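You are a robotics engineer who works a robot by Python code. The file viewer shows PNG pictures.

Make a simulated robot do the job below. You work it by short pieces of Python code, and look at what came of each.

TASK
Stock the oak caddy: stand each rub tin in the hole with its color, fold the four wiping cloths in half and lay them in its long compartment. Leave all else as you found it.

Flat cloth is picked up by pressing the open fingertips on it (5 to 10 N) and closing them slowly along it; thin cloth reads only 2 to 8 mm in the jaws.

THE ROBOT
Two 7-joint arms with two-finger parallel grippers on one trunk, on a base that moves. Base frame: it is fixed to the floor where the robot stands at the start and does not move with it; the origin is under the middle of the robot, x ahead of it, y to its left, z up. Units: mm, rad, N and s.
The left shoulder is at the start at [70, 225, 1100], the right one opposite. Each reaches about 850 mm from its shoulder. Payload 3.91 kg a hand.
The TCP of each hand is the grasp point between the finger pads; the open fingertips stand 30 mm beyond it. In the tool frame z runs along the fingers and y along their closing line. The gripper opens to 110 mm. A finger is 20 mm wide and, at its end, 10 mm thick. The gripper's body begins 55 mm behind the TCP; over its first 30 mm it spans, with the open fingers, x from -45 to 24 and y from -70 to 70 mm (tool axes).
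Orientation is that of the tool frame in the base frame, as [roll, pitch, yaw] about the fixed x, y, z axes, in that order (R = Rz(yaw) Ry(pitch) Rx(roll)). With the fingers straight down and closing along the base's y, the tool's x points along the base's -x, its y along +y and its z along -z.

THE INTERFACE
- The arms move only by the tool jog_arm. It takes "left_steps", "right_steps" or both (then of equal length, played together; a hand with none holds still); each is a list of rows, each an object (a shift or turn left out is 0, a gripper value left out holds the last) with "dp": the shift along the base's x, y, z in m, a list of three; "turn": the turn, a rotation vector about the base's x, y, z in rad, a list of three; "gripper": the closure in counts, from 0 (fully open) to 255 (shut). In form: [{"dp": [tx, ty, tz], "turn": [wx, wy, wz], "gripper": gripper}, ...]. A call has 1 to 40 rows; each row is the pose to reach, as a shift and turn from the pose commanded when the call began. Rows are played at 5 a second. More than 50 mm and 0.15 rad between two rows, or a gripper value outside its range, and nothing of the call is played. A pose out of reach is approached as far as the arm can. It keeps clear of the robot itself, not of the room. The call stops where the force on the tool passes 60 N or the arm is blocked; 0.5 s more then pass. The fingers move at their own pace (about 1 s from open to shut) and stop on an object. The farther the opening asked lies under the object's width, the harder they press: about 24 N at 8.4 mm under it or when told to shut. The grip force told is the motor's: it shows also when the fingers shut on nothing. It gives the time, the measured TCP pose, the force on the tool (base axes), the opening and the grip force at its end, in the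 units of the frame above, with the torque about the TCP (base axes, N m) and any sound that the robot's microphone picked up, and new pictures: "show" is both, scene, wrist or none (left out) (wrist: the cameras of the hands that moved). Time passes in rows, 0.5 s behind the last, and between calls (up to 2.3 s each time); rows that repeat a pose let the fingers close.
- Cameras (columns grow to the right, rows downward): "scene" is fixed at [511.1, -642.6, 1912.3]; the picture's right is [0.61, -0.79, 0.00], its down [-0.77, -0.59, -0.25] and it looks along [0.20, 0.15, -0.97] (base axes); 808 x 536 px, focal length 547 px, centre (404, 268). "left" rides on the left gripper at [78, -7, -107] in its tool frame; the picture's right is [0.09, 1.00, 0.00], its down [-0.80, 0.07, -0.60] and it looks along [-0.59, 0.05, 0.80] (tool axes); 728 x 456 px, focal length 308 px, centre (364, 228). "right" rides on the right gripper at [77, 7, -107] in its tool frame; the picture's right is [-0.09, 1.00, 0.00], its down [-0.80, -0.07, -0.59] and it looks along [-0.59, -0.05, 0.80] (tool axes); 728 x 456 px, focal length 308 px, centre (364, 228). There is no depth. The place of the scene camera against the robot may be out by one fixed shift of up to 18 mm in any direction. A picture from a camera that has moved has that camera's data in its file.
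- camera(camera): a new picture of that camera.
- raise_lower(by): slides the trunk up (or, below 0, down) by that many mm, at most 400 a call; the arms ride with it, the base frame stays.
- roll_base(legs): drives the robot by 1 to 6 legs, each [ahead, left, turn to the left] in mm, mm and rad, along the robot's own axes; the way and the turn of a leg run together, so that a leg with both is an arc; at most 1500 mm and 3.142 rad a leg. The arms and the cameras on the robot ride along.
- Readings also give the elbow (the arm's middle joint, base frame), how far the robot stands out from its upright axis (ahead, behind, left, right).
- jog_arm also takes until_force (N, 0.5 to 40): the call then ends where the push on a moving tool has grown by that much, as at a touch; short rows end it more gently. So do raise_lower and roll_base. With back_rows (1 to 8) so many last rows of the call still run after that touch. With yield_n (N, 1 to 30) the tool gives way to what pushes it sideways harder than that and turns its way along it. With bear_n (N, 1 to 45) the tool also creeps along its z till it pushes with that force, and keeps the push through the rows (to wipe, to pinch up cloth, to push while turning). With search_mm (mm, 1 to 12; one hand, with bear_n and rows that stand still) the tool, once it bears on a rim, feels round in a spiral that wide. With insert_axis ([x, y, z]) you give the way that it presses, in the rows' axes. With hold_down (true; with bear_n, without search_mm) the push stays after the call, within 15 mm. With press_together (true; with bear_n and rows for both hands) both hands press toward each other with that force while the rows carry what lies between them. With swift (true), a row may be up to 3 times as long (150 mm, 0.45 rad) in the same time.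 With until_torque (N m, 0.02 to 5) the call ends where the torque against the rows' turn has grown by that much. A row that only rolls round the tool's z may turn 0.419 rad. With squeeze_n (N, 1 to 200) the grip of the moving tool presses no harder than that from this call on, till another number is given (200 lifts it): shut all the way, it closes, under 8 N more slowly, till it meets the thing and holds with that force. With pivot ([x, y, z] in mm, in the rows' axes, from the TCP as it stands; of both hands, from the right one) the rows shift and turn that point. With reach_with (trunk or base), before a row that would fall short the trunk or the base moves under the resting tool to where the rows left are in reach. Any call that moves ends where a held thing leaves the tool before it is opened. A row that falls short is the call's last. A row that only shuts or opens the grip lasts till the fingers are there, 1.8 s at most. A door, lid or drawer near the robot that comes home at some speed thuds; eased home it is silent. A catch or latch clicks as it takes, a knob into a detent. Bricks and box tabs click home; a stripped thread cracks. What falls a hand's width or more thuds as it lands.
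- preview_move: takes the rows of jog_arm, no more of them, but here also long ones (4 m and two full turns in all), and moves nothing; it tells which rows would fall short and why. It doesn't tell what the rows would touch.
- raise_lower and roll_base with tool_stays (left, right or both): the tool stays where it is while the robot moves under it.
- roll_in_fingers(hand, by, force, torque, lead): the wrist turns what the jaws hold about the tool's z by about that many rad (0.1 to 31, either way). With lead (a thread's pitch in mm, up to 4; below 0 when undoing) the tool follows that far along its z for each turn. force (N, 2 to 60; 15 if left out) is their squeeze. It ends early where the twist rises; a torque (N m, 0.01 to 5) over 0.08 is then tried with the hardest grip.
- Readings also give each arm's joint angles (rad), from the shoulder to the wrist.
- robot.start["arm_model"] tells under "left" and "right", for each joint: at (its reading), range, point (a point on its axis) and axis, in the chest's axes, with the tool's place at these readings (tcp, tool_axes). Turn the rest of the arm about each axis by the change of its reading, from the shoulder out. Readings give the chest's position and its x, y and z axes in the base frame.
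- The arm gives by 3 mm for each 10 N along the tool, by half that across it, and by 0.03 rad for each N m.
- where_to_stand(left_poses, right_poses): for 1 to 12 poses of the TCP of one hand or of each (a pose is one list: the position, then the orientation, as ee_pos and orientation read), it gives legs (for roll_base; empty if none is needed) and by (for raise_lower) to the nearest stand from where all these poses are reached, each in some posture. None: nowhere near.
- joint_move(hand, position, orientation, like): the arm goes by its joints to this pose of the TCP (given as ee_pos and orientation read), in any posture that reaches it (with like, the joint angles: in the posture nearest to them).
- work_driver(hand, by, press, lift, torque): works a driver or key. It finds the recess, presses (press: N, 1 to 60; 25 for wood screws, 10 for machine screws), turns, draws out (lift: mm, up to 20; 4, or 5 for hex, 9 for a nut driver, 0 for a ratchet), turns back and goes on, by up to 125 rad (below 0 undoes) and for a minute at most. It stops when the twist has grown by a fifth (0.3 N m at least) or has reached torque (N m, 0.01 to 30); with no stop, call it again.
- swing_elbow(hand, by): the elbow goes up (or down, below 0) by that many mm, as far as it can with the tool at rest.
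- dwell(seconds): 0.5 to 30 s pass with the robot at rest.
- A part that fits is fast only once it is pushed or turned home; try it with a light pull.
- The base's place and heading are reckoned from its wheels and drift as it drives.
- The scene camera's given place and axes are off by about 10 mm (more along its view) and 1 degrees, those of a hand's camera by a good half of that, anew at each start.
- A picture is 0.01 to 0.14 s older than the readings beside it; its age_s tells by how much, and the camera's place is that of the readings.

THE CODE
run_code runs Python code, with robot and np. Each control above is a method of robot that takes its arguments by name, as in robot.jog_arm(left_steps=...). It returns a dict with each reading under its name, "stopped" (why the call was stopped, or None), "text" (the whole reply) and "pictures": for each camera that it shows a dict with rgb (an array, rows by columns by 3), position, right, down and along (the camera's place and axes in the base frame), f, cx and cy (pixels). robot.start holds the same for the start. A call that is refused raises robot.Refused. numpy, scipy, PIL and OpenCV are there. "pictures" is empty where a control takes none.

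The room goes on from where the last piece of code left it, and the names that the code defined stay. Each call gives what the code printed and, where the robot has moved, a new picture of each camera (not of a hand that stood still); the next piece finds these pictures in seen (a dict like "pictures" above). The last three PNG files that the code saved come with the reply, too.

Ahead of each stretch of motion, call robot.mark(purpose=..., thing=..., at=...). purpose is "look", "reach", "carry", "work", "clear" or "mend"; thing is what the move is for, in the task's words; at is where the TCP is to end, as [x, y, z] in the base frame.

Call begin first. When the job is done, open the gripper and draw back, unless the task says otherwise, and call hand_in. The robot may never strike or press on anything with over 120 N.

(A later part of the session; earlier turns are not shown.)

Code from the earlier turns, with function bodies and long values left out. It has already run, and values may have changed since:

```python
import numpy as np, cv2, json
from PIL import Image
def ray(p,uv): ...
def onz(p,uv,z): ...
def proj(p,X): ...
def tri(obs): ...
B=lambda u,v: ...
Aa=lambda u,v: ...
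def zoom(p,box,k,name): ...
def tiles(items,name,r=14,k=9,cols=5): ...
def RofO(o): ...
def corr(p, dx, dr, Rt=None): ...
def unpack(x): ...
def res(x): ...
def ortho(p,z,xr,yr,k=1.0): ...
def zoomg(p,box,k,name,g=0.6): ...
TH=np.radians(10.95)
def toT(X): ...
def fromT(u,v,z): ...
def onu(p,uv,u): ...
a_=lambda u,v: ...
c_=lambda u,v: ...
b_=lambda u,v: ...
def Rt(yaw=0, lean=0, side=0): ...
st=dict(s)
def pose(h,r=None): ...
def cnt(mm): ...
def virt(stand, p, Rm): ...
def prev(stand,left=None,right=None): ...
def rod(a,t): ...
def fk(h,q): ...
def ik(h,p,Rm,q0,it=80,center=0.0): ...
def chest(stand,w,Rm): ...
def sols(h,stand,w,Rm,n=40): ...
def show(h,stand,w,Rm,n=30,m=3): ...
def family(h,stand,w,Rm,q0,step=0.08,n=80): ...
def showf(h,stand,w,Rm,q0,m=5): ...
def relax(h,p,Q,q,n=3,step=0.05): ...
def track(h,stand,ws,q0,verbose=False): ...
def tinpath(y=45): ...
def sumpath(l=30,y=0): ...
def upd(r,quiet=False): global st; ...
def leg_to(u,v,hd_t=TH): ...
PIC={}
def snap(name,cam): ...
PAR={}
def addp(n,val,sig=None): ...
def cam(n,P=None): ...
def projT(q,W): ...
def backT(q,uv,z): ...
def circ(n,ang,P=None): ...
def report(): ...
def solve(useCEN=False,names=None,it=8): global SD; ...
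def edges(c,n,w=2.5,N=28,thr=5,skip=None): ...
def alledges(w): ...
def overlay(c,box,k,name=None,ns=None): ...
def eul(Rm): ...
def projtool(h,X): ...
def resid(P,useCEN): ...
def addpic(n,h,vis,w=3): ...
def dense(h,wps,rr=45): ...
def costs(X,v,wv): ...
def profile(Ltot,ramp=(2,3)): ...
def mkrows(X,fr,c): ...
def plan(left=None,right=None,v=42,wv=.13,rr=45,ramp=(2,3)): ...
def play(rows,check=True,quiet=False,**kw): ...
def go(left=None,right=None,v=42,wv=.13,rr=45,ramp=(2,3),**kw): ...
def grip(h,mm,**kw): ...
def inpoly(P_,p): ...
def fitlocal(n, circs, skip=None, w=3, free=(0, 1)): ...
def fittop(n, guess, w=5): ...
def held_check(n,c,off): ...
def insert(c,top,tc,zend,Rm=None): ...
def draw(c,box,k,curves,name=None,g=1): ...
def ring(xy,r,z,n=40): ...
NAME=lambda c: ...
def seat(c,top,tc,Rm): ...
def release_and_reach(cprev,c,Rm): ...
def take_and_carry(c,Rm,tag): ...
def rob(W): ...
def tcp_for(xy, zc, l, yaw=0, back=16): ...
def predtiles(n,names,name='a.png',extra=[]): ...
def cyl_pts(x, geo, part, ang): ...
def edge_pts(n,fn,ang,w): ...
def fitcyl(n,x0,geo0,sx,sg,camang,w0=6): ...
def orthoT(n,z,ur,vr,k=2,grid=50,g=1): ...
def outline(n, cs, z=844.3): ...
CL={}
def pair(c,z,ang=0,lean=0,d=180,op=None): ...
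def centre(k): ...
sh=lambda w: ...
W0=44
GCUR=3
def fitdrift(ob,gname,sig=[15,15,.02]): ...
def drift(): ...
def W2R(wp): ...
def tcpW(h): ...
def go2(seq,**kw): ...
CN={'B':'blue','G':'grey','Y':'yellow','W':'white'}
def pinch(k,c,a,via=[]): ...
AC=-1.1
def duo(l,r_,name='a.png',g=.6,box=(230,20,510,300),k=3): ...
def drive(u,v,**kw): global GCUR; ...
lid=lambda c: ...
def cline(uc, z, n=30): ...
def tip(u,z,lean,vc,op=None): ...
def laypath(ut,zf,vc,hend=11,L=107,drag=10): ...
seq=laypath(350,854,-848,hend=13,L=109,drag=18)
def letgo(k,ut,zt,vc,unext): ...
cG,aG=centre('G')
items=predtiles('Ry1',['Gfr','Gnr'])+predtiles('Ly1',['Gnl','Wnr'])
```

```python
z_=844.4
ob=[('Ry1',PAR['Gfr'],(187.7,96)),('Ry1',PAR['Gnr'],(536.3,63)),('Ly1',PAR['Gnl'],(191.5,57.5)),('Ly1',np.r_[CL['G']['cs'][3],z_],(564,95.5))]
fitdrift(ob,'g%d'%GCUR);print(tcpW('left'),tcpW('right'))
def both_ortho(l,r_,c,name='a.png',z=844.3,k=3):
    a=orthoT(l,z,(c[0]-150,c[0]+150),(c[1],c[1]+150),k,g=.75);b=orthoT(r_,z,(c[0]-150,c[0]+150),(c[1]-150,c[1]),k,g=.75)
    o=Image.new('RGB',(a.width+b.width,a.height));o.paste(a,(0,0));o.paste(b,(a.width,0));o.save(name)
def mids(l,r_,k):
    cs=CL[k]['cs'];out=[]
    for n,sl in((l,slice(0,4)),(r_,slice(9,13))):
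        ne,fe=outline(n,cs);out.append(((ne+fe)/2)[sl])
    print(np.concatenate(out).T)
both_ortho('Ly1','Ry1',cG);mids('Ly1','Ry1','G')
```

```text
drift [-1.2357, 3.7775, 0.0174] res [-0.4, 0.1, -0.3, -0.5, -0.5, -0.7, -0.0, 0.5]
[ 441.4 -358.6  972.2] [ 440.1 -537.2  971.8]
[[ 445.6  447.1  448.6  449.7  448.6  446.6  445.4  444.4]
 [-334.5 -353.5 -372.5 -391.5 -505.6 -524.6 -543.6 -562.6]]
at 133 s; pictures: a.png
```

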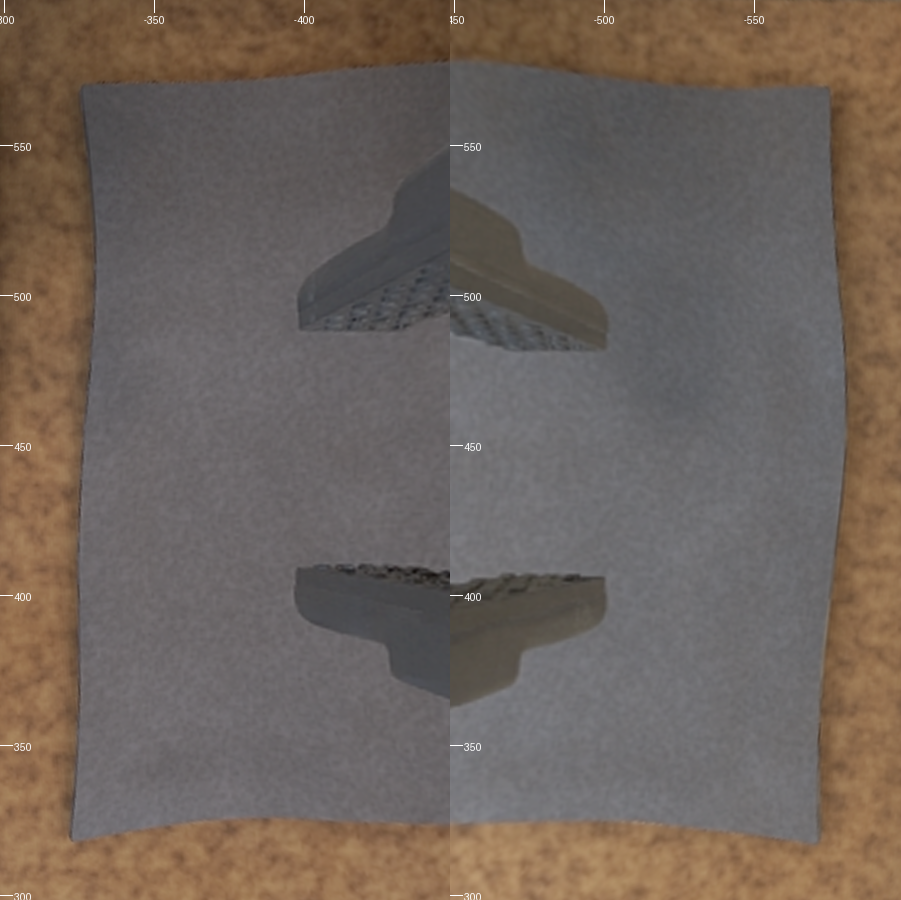

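```python
cG=np.array([446.2,-448.6]);aG=-0.5
r=pinch('G',cG,aG)
snap('Ry2','right');snap('Ly2','left');duo('Ly2','Ry2',box=(100,50,650,270),k=2)
```

```text
t 135.9 stopped None
  left T [ 447.6 -371.7  877. ] F [0.2, -0.3, 1.6] open 43.2 0.1 q [1.42, 0.05, -2.16, 0.74, -1.03, 0.3, 0.83]
  right T [ 443.8 -551.7  878.2] F [-0.6, -0.2, -0.3] open 43.2 0.1 q [1.41, -0.05, -2.22, 0.65, -1.02, 0.38, 0.86]
  base [-156.1 -451.9] hd -2.1 chest z 1331.4 []
t 143.2 stopped None
  left T [ 448.4 -371.7  873.6] F [0.3, 0.3, 7.0] open 6.4 5.3 q [1.4, 0.04, -2.16, 0.71, -1.02, 0.32, 0.82]
  right T [ 444.8 -551.8  873.7] F [-0.4, 0.2, 7.0] open 8.0 5.2 q [1.39, -0.07, -2.24, 0.6, -1.01, 0.4, 0.84]
  base [-156.1 -451.9] hd -2.1 chest z 1331.5 []
at 143 s; pictures: scene, right, left
```

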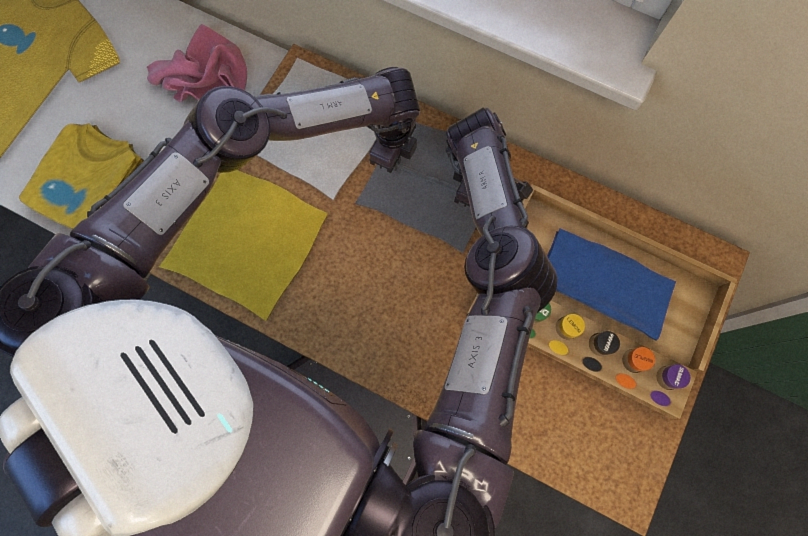

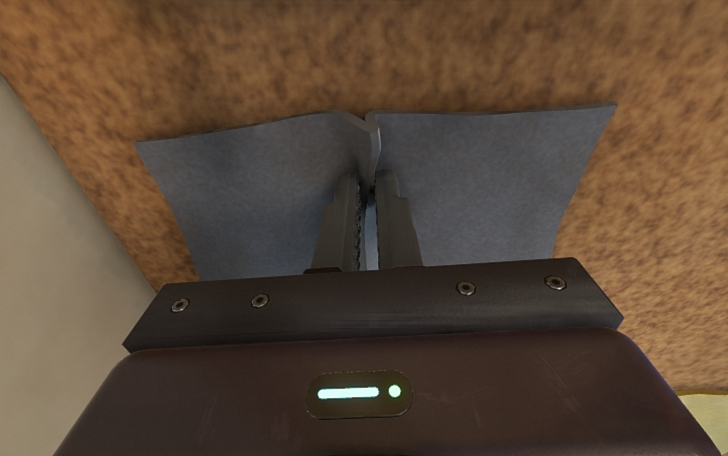

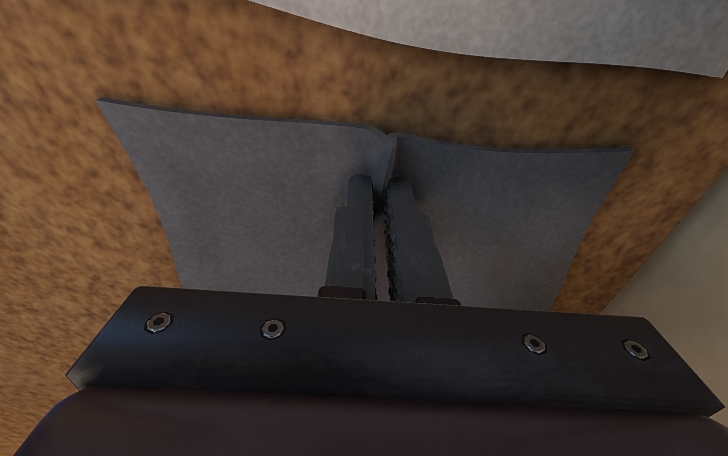

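```python
def lift(k,c,a,uend,vend=None,z=1062):
    vend=c[1] if vend is None else vend
    robot.mark(purpose='work',thing=CN[k]+' wiping cloth',at=fromT(uend,vend-90,z).tolist())
    r=go2([pair(c,1040,a),pair((uend,vend),z,AC)],v=25,rr=45,ramp=(6,3))
    assert not r['stopped'] and 2.5<st['left_opening']<7 and 2.5<st['right_opening']<7
lift('G',cG,aG,400)
snap('Ry3','right');snap('Ly3','left');duo('Ly3','Ry3')
robot.mark(purpose='carry',thing='grey wiping cloth',at=fromT(440,-938,905).tolist())
r=drive(-165,-848)
snap('Ry4','right');snap('Ly4','left');snap('S8','scene')
```

```text
t 147.0 stopped None
  left T [ 403.2 -371.5 1059.7] F [1.8, 0.3, -1.0] open 5.6 4.0 q [1.83, 0.32, -2.02, 1.35, -1.26, 0.32, 1.03]
  right T [ 396.1 -551.8 1058. ] F [-0.9, 0.0, 0.0] open 4.4 23.8 q [1.84, 0.24, -2.04, 1.32, -1.24, 0.35, 1.08]
  base [-156.1 -451.9] hd -2.1 chest z 1332.4 []
t 149.6 stopped None
  left T [ 394.3 -782.7 1059.4] F [0.6, -2.6, 0.0] open 5.6 4.2 q [1.83, 0.32, -2.02, 1.36, -1.26, 0.32, 1.03]
  right T [ 386.8 -962.3 1057.8] F [-0.7, -0.1, -0.2] open 4.4 24.5 q [1.84, 0.24, -2.04, 1.32, -1.24, 0.35, 1.08]
  base [-167.4 -856.7] hd -2.2 chest z 1332.4 []
at 150 s; pictures: scene, right, left, a.png
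```

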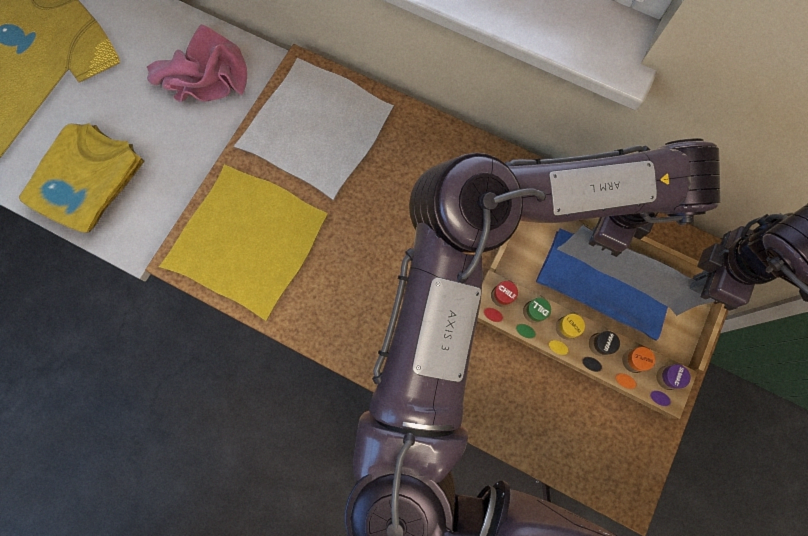

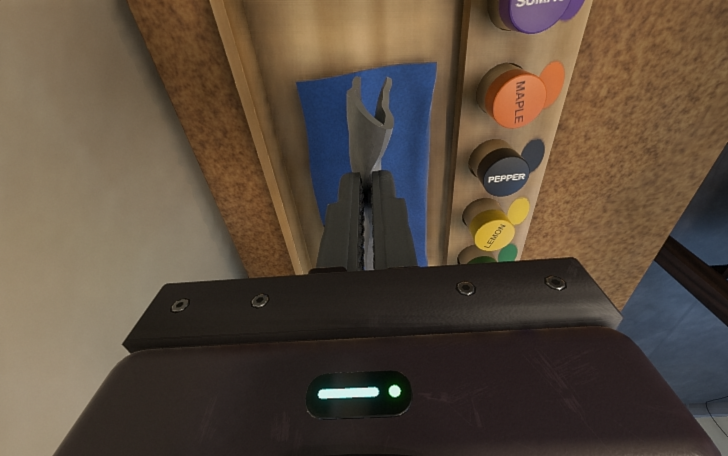

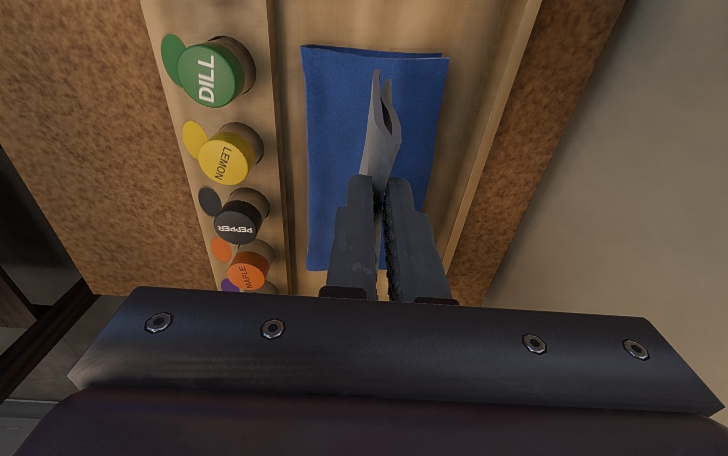

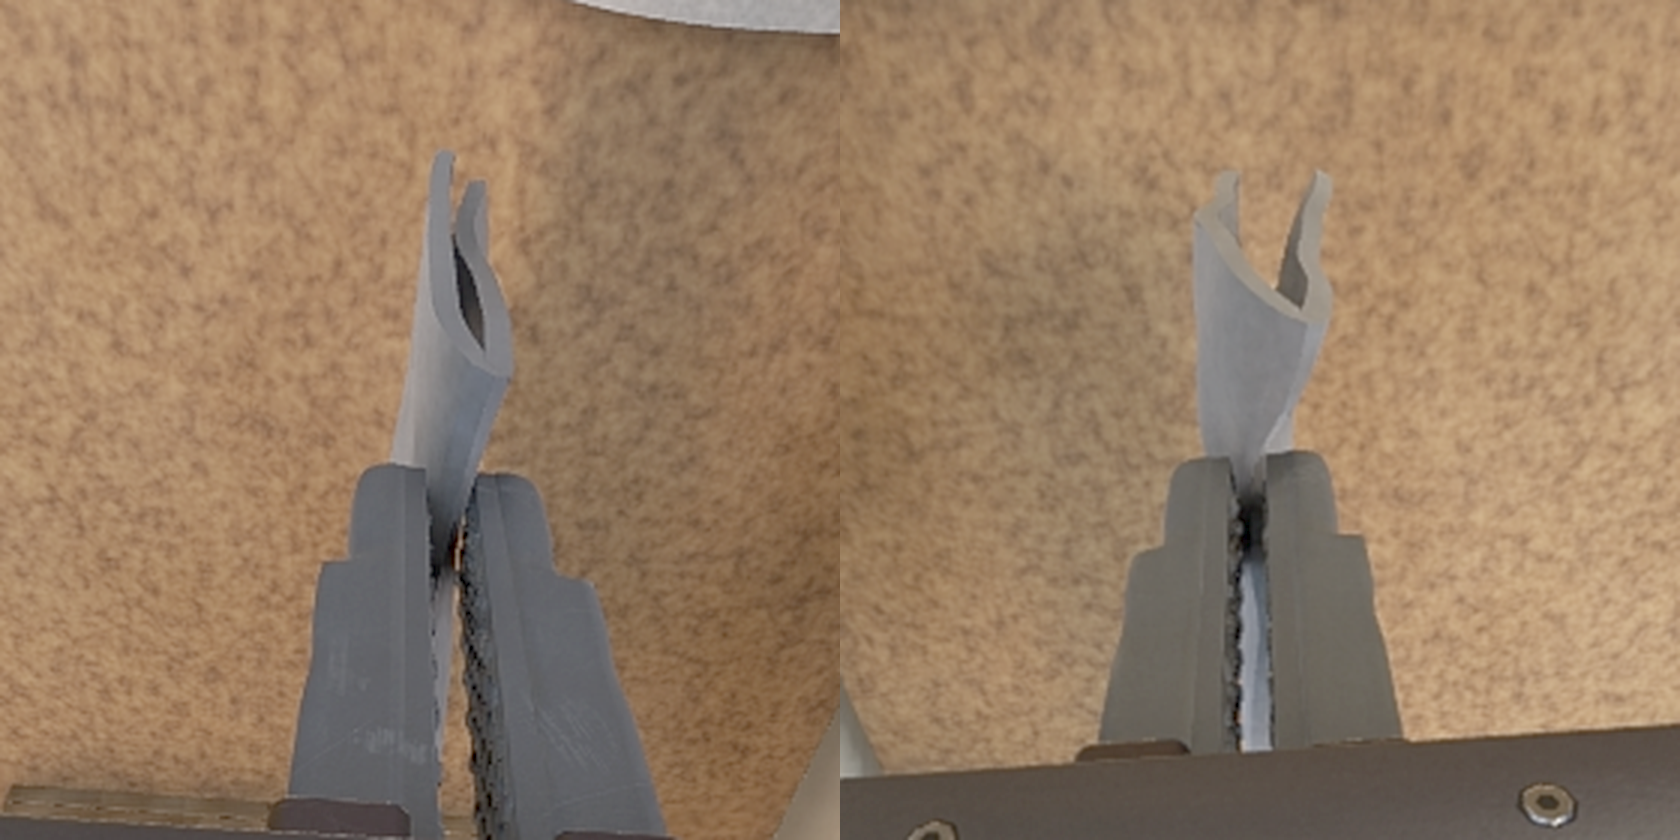

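```python
fitdrift([('Ry4',lid('orange'),(518,98)),('Ry4',lid('black'),(506,176)),('Ry4',lid('yellow'),(493,234)),('Ly4',lid('green'),(206,75)),('Ly4',lid('yellow'),(224,162)),('Ly4',lid('black'),(236,225))],'g%d'%GCUR)
print(tcpW('left'),tcpW('right'))
def laypath2(ut,z0,z1,vc,sg,lean,hend=13,L=109,drag=18):
    # sg=+1: the fold ends at the back; z0: height where the free edges touch; z1: height under the fold
    u0=ut-sg*(L-5+drag);zz=lambda f:z0+(z1-z0)*f+L
    return [tip(u0+sg*4,zz(0)+22,lean*.4,vc),tip(u0,zz(0)+5,lean*.7,vc),tip(u0+sg*14,zz(0)-5,lean*.9,vc),tip(u0+sg*40,zz(.2)-23,lean,vc),tip(u0+sg*70,zz(.5)-50,lean,vc),tip(u0+sg*96,zz(.8)-77,lean,vc),tip(ut,z1+hend,lean,vc)]
seq=laypath2(448,870,862,-849,+1,-6)
r=go2(seq,v=14,rr=15)
snap('Ry5','right');snap('Ly5','left');print(tcpW('left'),tcpW('right'))
duo('Ly5','Ry5',box=(130,20,610,290),k=2)
```

```text
drift [6.2845, 8.8808, 0.0134] res [0.9, 3.2, -1.3, 1.3, 1.0, 0.7, -0.0, 1.7, -0.5, 1.3, 0.3, 2.3]
[ 401.1 -767.6 1059.4] [ 396.  -947.3 1057.8]
t 155.2 stopped None
  left T [ 446.5 -772.   904.8] F [2.2, -0.6, 0.6] open 5.6 3.8 q [1.44, -0.06, -2.3, 0.54, -1.11, 0.58, 0.76]
  right T [ 441.9 -952.2  904.2] F [-1.7, 1.7, 0.8] open 4.4 23.5 q [1.4, -0.23, -2.5, 0.38, -1.03, 0.78, 0.86]
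  base [-167.3 -856.5] hd -2.2 chest z 1332.3 []
[ 453.2 -756.2  904.8] [ 451.  -936.4  904.2]
at 155 s; pictures: scene, right, left, a.png
```

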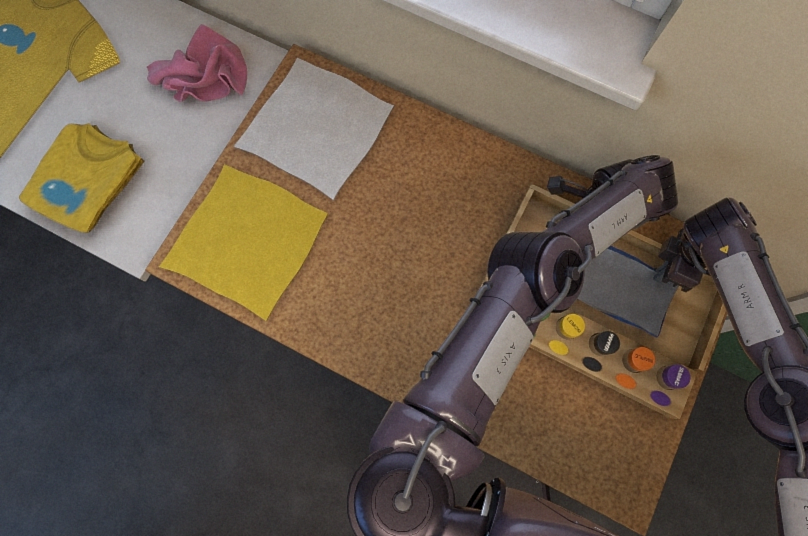

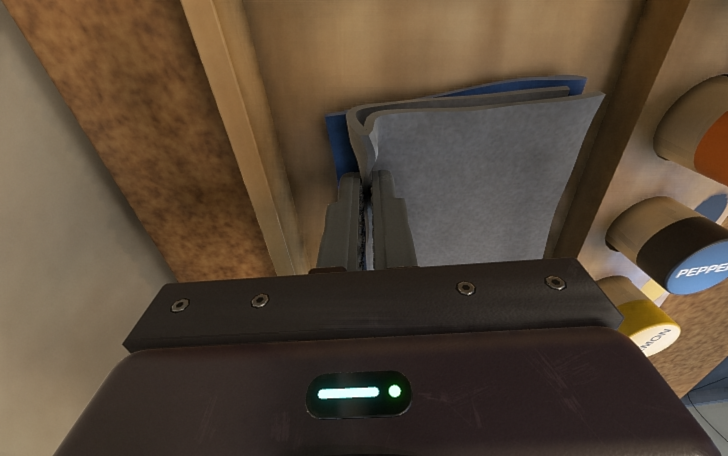

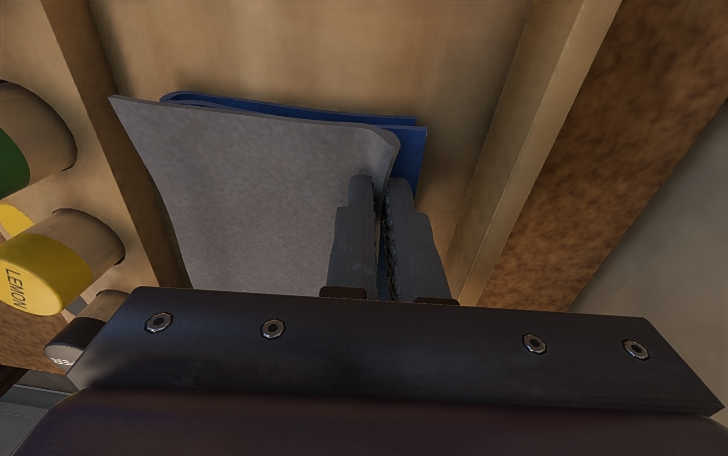

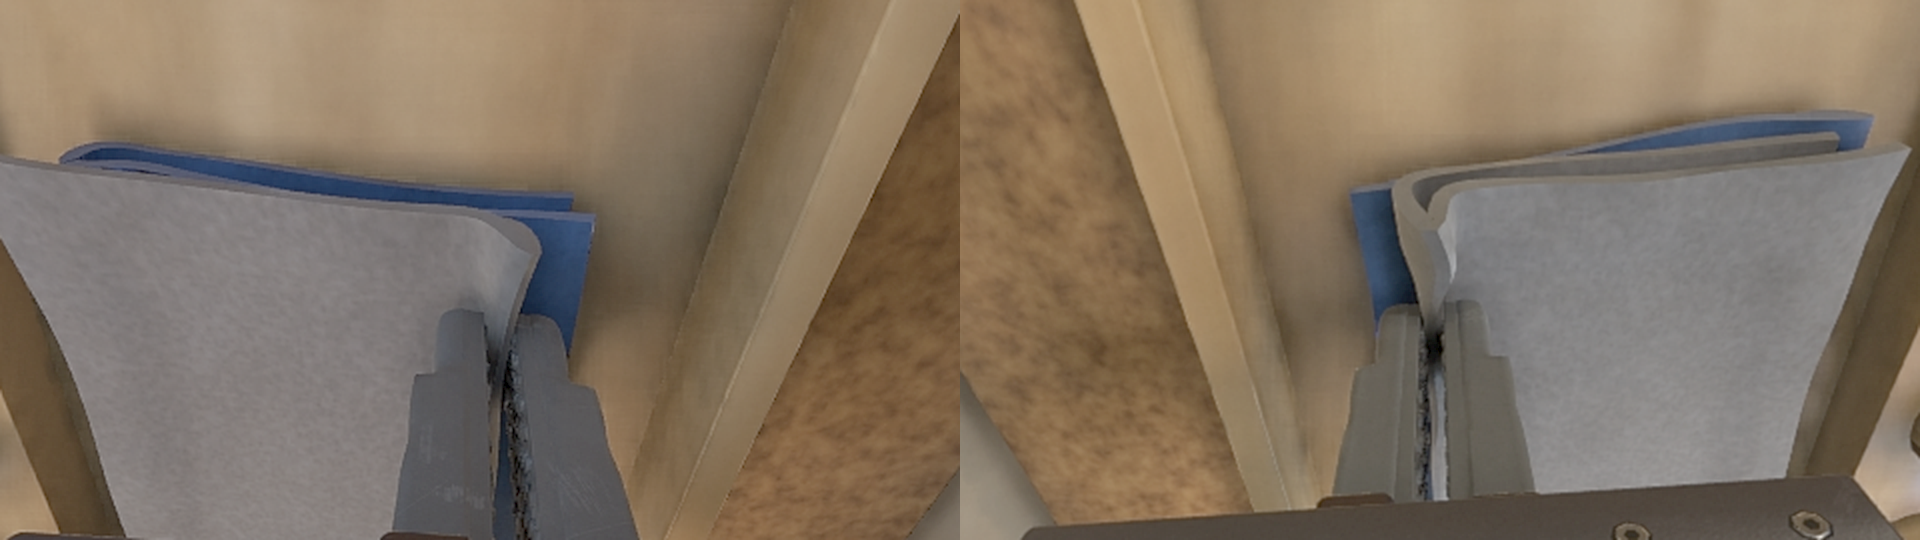

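```python
for n,uv,z in(('Ly5',(107.5,96.5),880),('Ry5',(605.5,93),878),('Ry5',(569,87.5),872),('Ly5',(159,99),868),('Ry5',(586,77),866)): print(n,uv,backT(cam(n),uv,z))
zoomg(PIC['Ly5'],(95,70,275,150),9,'a.png',.55)
snap('S9','scene');orthoT('S9',876,(250,550),(-1080,-620),3.4,g=.8).save('b.png')
```

```text
Ly5 (107.5, 96.5) [ 332.5 -722.1  880. ]
Ry5 (605.5, 93) [ 332.6 -970.3  878. ]
Ry5 (569, 87.5) [ 346.9 -973.4  872. ]
Ly5 (159, 99) [ 346.1 -724.6  868. ]
Ry5 (586, 77) [ 335.2 -975.3  866. ]
at 155 s; pictures: a.png, b.png
```

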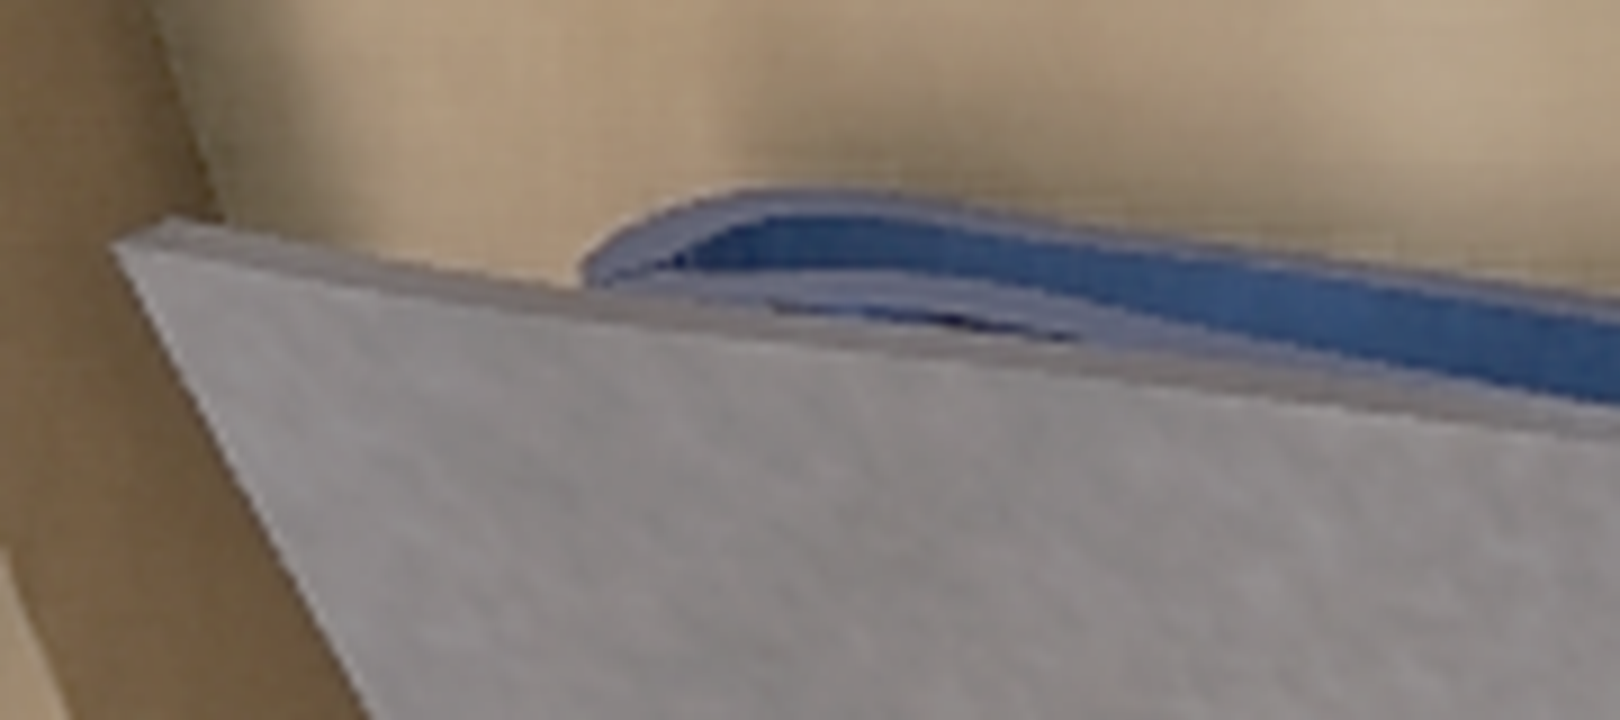

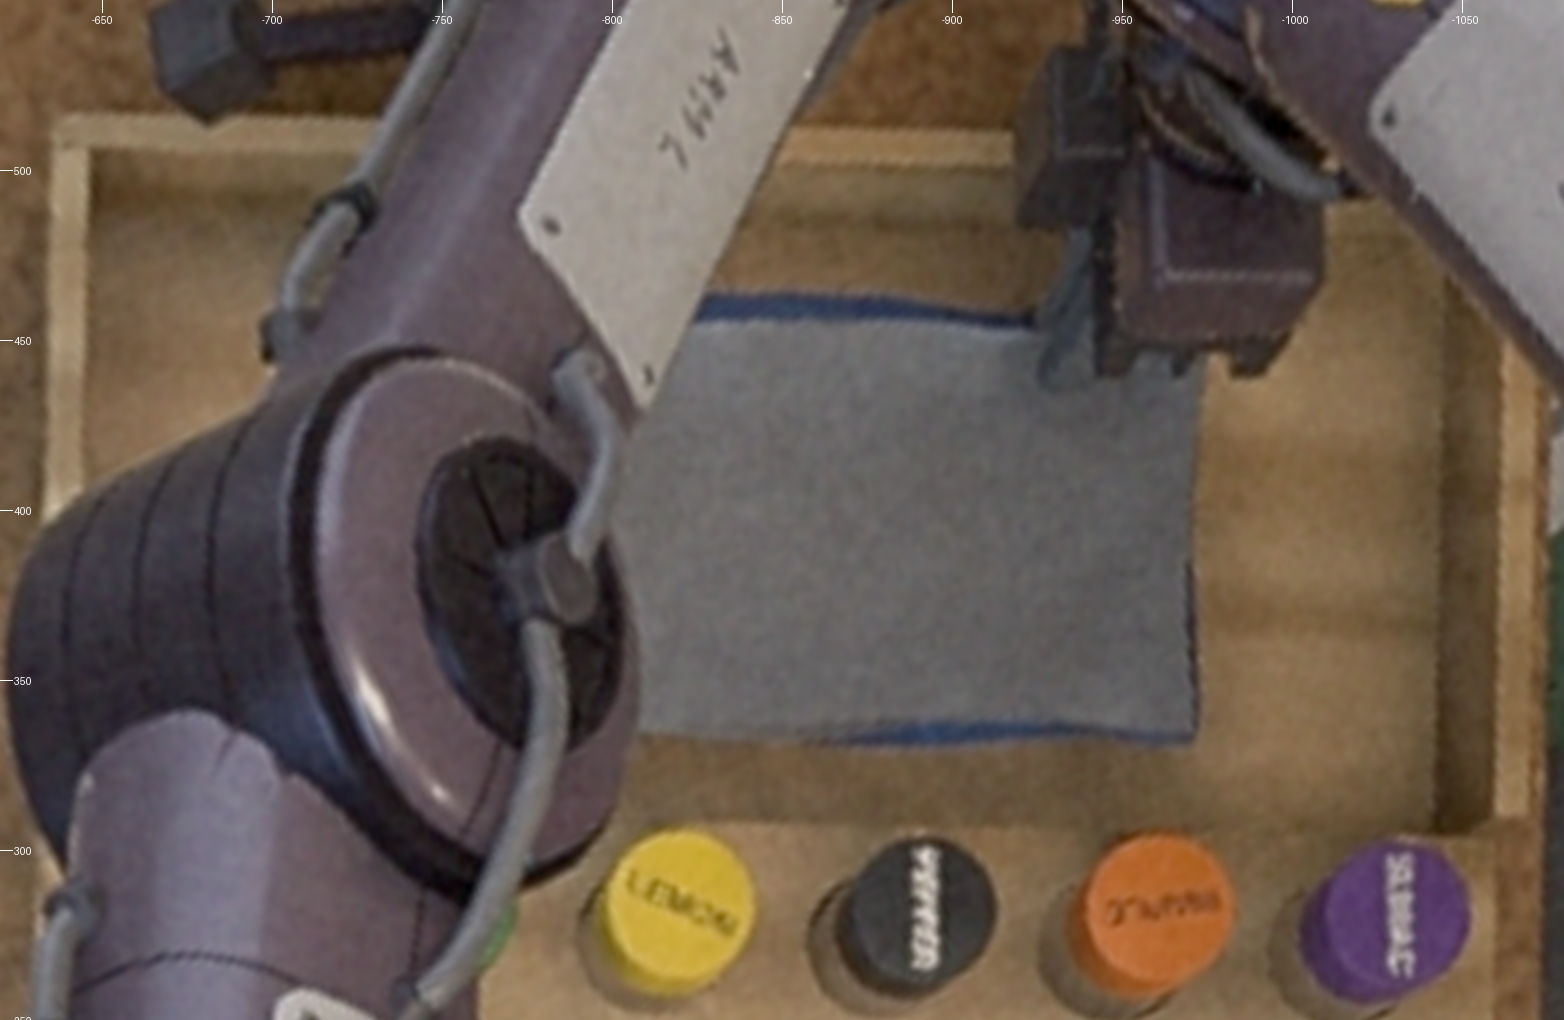

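```python
def letgo2(k,ut,zt,vc,sg,lean,unext,znext=985):
    robot.mark(purpose='clear',thing=CN[k]+' wiping cloth',at=fromT(unext,vc-90,znext).tolist())
    play({'left_steps':[{'gripper':cnt(24)}],'right_steps':[{'gripper':cnt(24)}]},check=False,quiet=True)
    return go2([tip(ut+sg*6,zt+14,lean,vc,24),tip(ut,zt+55,lean*.5,vc,30),pair((unext,vc),znext,AC,0,op=W0)],v=24,rr=20)
r=letgo2('G',448,875,-847,+1,-6,390)
snap('Ry6','right');snap('Ly6','left');snap('S10','scene')
duo('Ly6','Ry6',box=(130,20,610,290),k=2)
```

```text
t 158.8 stopped None
  left T [ 383.3 -770.8  984.7] F [-1.3, -1.1, 0.1] open 44.0 0.0 q [1.68, 0.34, -2.03, 1.35, -1.17, 0.19, 1.04]
  right T [ 377. -953.  986.] F [-1.2, 0.1, 1.1] open 44.0 0.0 q [1.67, 0.23, -2.02, 1.29, -1.18, 0.2, 1.07]
  base [-167.3 -856.5] hd -2.2 chest z 1334.6 []
at 159 s; pictures: scene, right, left, a.png
```

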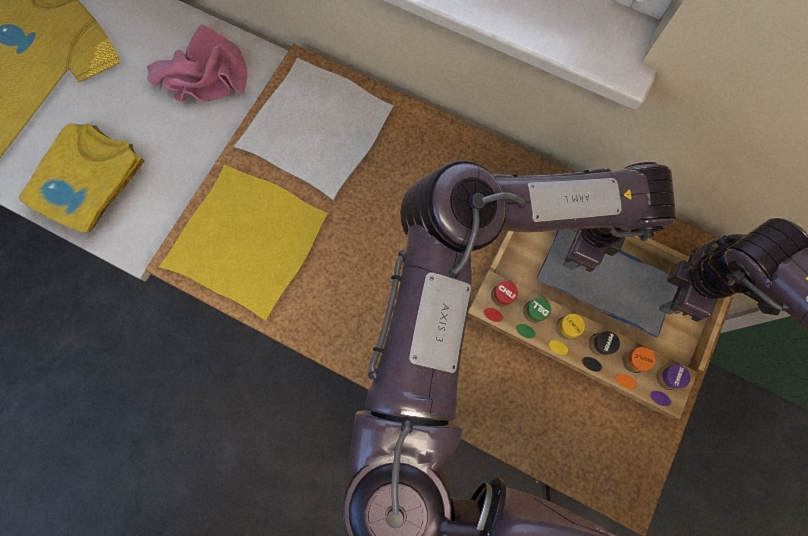

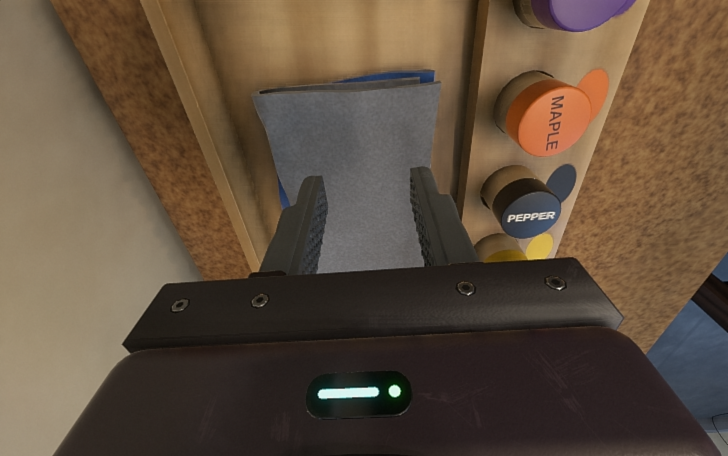

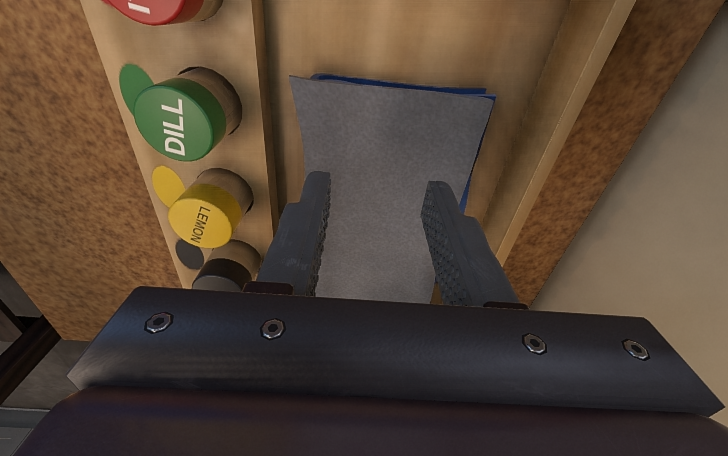

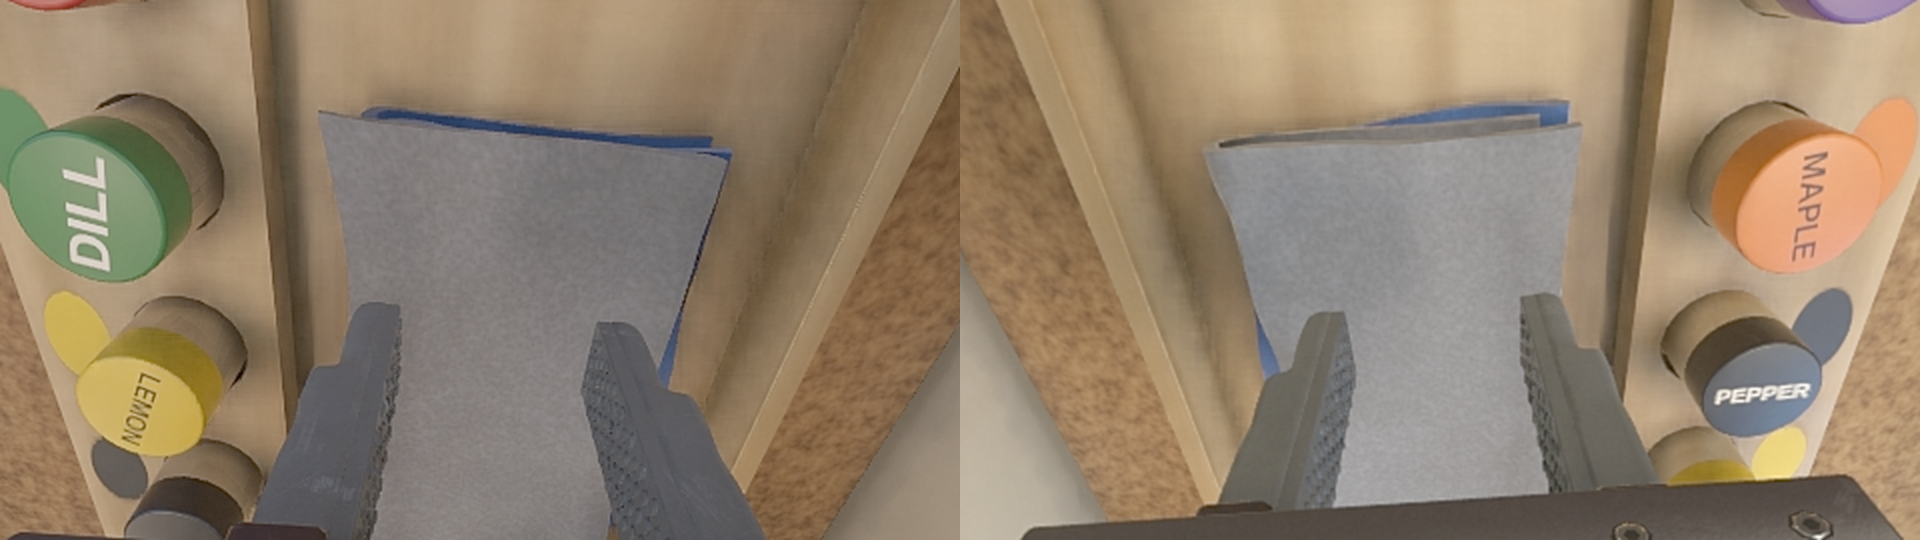

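```python
for o_ in([('Ly5',(107.5,96.5)),('Ly6',(289.3,75.5))],[('Ry5',(605.5,93)),('Ry6',(441,82))],[('Ry5',(569,87.5)),('Ry6',(418,77.5))],[('Ry5',(586,77)),('Ry6',(434,70.5))]):
    X_,e=tri([(cam(n),uv) for n,uv in o_]);print(toT(X_),np.round(e,1))
cY,aY=centre('Y');print(cY,aY)
robot.mark(purpose='reach',thing='yellow wiping cloth',at=fromT(*pair(cY,874,aY)[1][0]).tolist())
r=drive(-190,cY[1])
snap('Rz1','right');snap('Lz1','left');print(tcpW('left'),tcpW('right'))
for n,ks in(('Rz1',['Yfr','Wnr','Ynr']),('Lz1',['Yfl','Wnl','Ynl'])): print([(k,projT(cam(n),PAR[k])) for k in ks])
```

```text
[ 334.8 -721.2  882.4] [0.1 0.1]
[ 332.5 -970.3  877.9] [0. 0.]
[ 346.9 -973.6  872.1] [0.1 0.1]
[ 335.1 -975.5  865.9] [0.2 0.2]
[ 163.8 -157.9] -0.5446891712626141
t 163.0 stopped None
  left T [359.1 -93.1 985. ] F [-1.0, -0.2, -0.5] open 44.0 0.1 q [1.68, 0.34, -2.03, 1.36, -1.17, 0.19, 1.04]
  right T [ 351.  -275.   986.1] F [-1.3, 1.2, 0.8] open 44.0 0.1 q [1.67, 0.23, -2.02, 1.29, -1.18, 0.2, 1.07]
  base [-191.9 -170.8] hd -3.5 chest z 1334.6 []
[365.8 -78.2 985. ] [ 360.2 -260.1  986.1]
[('Yfr', array([458.2,  79.9])), ('Wnr', array([417.6,  91.3])), ('Ynr', array([822.6,  35. ]))]
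[('Yfl', array([264.4,  51. ])), ('Wnl', array([328.6,  48.2])), ('Ynl', array([-125.7,   20.5]))]
at 163 s; pictures: scene, right, left
```

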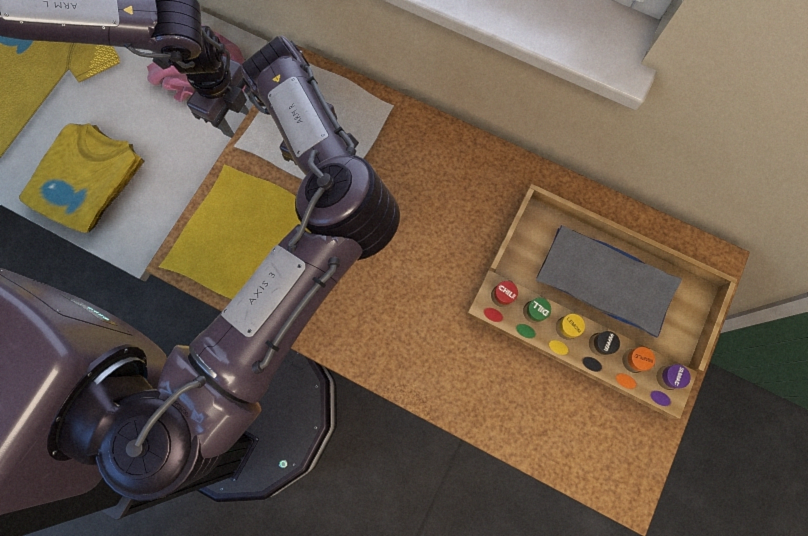

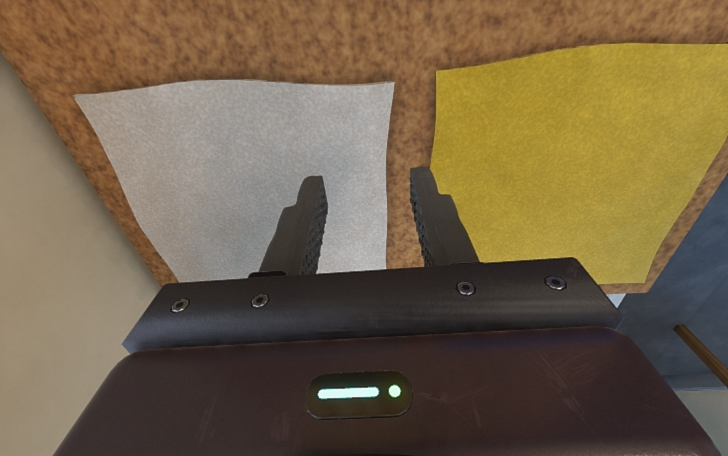

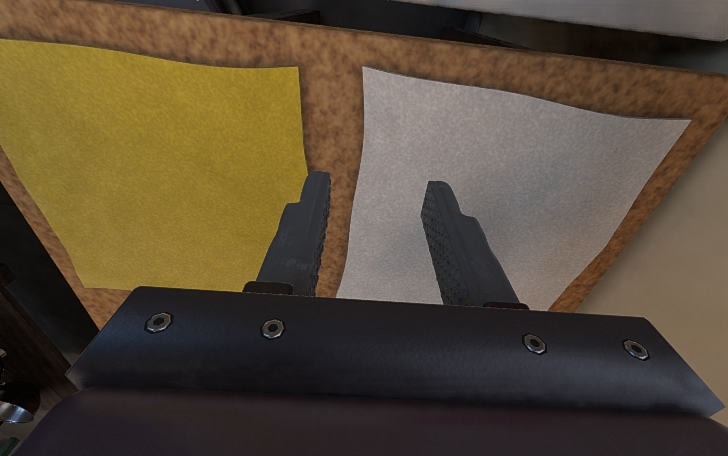

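```python
ob=[('Rz1',PAR['Yfr'],(436,70)),('Rz1',PAR['Wnr'],(394.5,82)),('Rz1',np.r_[CL['W']['cs'][2],844.3],(74,94.5)),('Rz1',PAR['Ynl'],(646,283.5)),('Lz1',PAR['Yfl'],(298,66)),('Lz1',PAR['Wnl'],(362,66)),('Lz1',PAR['Wfl'],(691,119.5)),('Lz1',PAR['Ynr'],(85,287.5))]
fitdrift(ob,'g%d'%GCUR,[40,40,.05]);print(tcpW('left'),tcpW('right'))
both_ortho('Lz1','Rz1',cY);mids('Lz1','Rz1','Y');mids('Lz1','Rz1','W')
Q,b,d=drift();print('base',toT(b+d),np.degrees(st['robot x, y, heading'][2]+PAR['g%d'%GCUR][2]-TH))
```

```text
drift [-12.3047, 1.2272, 0.039] res [0.4, 0.6, 0.9, -0.7, -0.7, 2.7, -1.8, -1.0, 1.1, 1.2, -0.2, 0.4, -1.2, -0.1, -1.1, -0.1]
[343.8 -68.2 985. ] [ 342.8 -250.2  986.1]
code46:17: RuntimeWarning: invalid value encountered in divide
  v=v/v.sum(1,keepdims=True);g_=np.linalg.norm(v[12:]-v[:-12],axis=1);j=np.argmax(g_);e.append((p[0]+ss[j+6],p[1]))
[[ 155.4  155.1  155.1  156.7  155.8  155.1  154.5  154.8]
 [ -43.6  -62.6  -81.7 -100.7 -215.  -234.1 -253.1 -272.2]]
[[ 457.7  458.3  458.8  458.7  451.9  449.7  447.1  445.2]
 [ -48.7  -67.6  -86.6 -105.6 -219.5 -238.5 -257.5 -276.4]]
base [-203.8 -167.3    0. ] -1.2690441582913297
at 163 s; pictures: a.png
```

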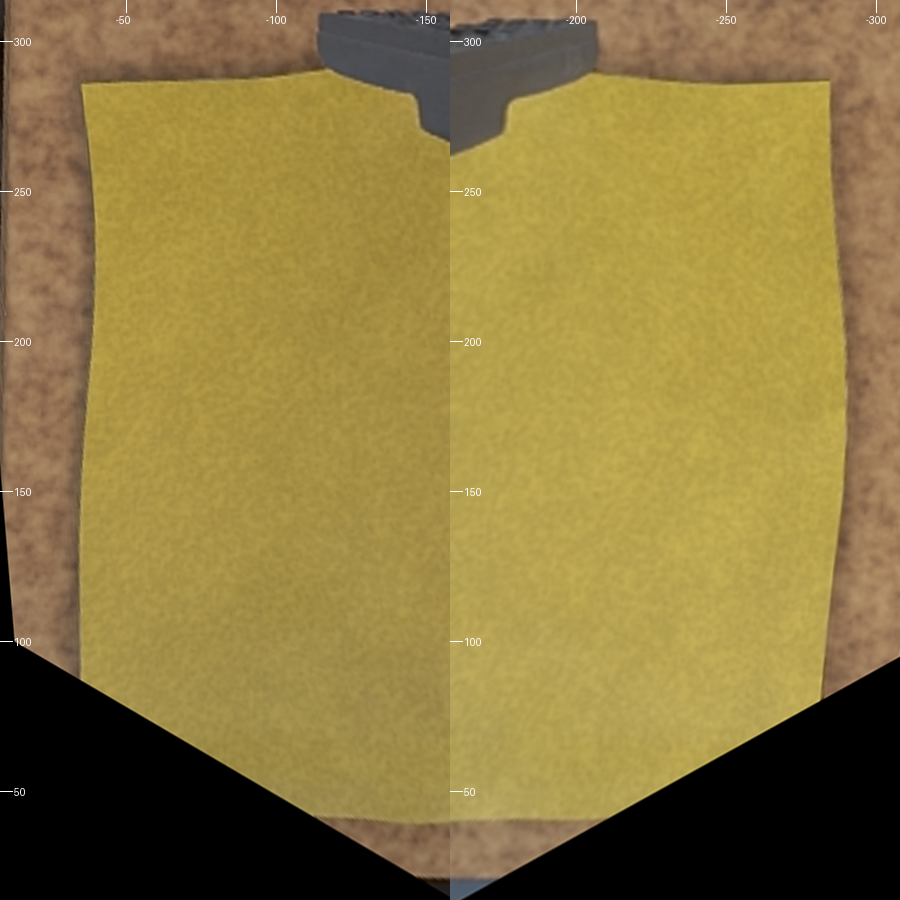

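```python
cY=np.array([166.3,-159.5]);aY=-0.4
def pinch(k,c,a,via=[]):
    robot.mark(purpose='reach',thing=CN[k]+' wiping cloth',at=fromT(*W2R(pair(c,874,a)[1])[0]).tolist())
    go2(via+[pair(c,877,a,op=W0)],v=30,ramp=(2,4));print(tcpW('left'),tcpW('right'))
    robot.mark(purpose='work',thing=CN[k]+' wiping cloth',at=fromT(*W2R(pair(c,874,a)[1])[0]).tolist())
    rows=[{'gripper':cnt(W0)}]*4+[{'gripper':cnt(o)} for o in np.linspace(W0,0,7)[1:]]
    return play({'left_steps':rows,'right_steps':rows},check=False,bear_n=7)
r=pinch('Y',cY,aY,via=[pair(cY+[4,0],935,aY,op=W0)])
snap('Rz2','right');snap('Lz2','left')
```

```text
t 166.3 stopped None
  left T [184.5 -87.8 876.6] F [0.0, 0.7, 1.2] open 44.0 0.1 q [1.45, 0.48, -2.11, 1.84, -1.01, -0.26, 1.32]
  right T [ 176.7 -265.3  876.5] F [-1.6, -0.3, 0.1] open 44.0 0.0 q [1.45, 0.37, -2.11, 1.78, -1.02, -0.23, 1.37]
  base [-192.  -170.7] hd -3.5 chest z 1334.9 []
[169.1 -69.7 876.6] [ 168.3 -247.3  876.5]
t 174.9 stopped None
  left T [184.  -88.4 873.8] F [-2.1, -0.4, 7.4] open 8.0 5.3 q [1.44, 0.48, -2.11, 1.83, -1.01, -0.26, 1.31]
  right T [ 177.  -264.8  874.3] F [-0.6, 0.3, 5.0] open 7.6 15.0 q [1.44, 0.37, -2.11, 1.78, -1.01, -0.24, 1.36]
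  base [-192.  -170.6] hd -3.5 chest z 1335.0 []
at 175 s; pictures: scene, right, left
```

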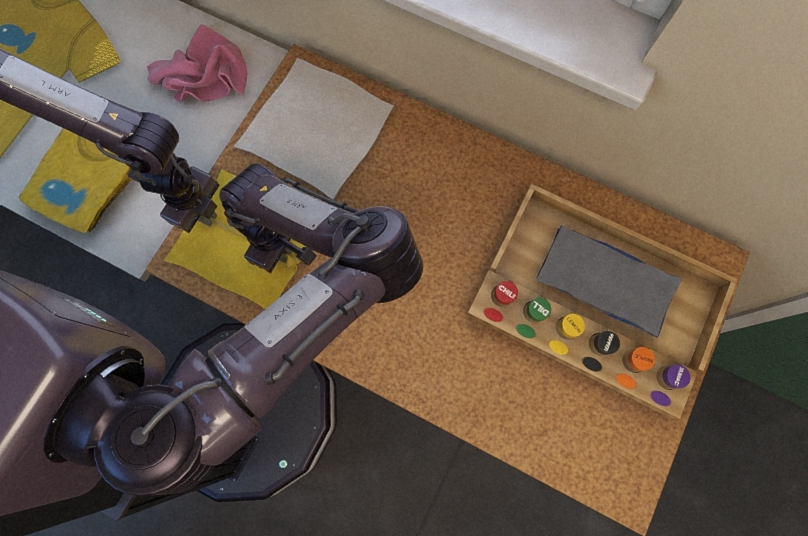

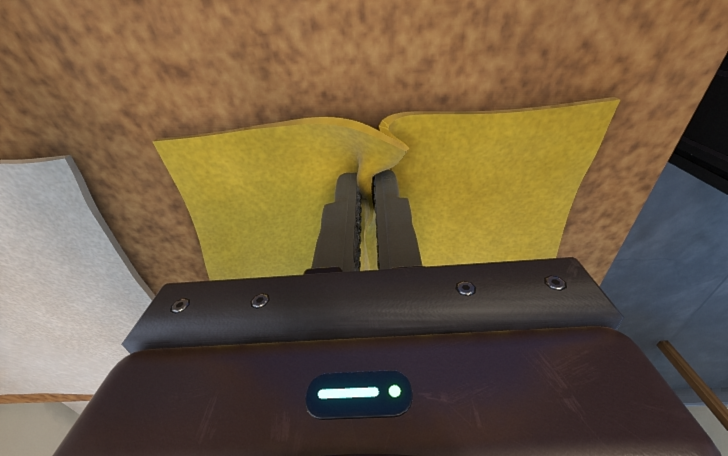

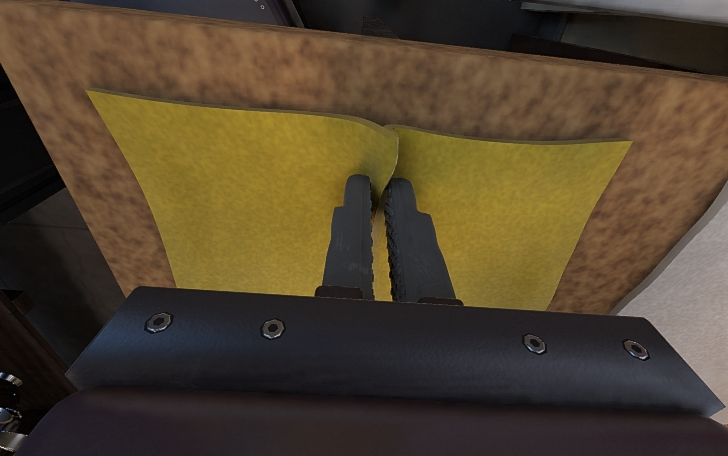

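```python
lift('Y',cY+[2,1],aY,370,-164,1066)
snap('Rz3','right');snap('Lz3','left');duo('Lz3','Rz3');print(tcpW('left'),tcpW('right'))
```

```text
t 179.1 stopped None
  left T [ 388.7 -100.6 1064.8] F [-1.1, -2.1, 0.5] open 4.4 24.3 q [1.86, 0.27, -2.08, 1.28, -1.23, 0.38, 1.01]
  right T [ 377.3 -280.  1063.2] F [-3.6, 2.1, 0.0] open 6.4 12.2 q [1.82, 0.2, -2.02, 1.22, -1.27, 0.36, 1.02]
  base [-192.  -170.6] hd -3.5 chest z 1334.1 []
[ 373.7  -74.5 1064.8] [ 369.3 -254.2 1063.2]
at 179 s; pictures: scene, right, left, a.png
```

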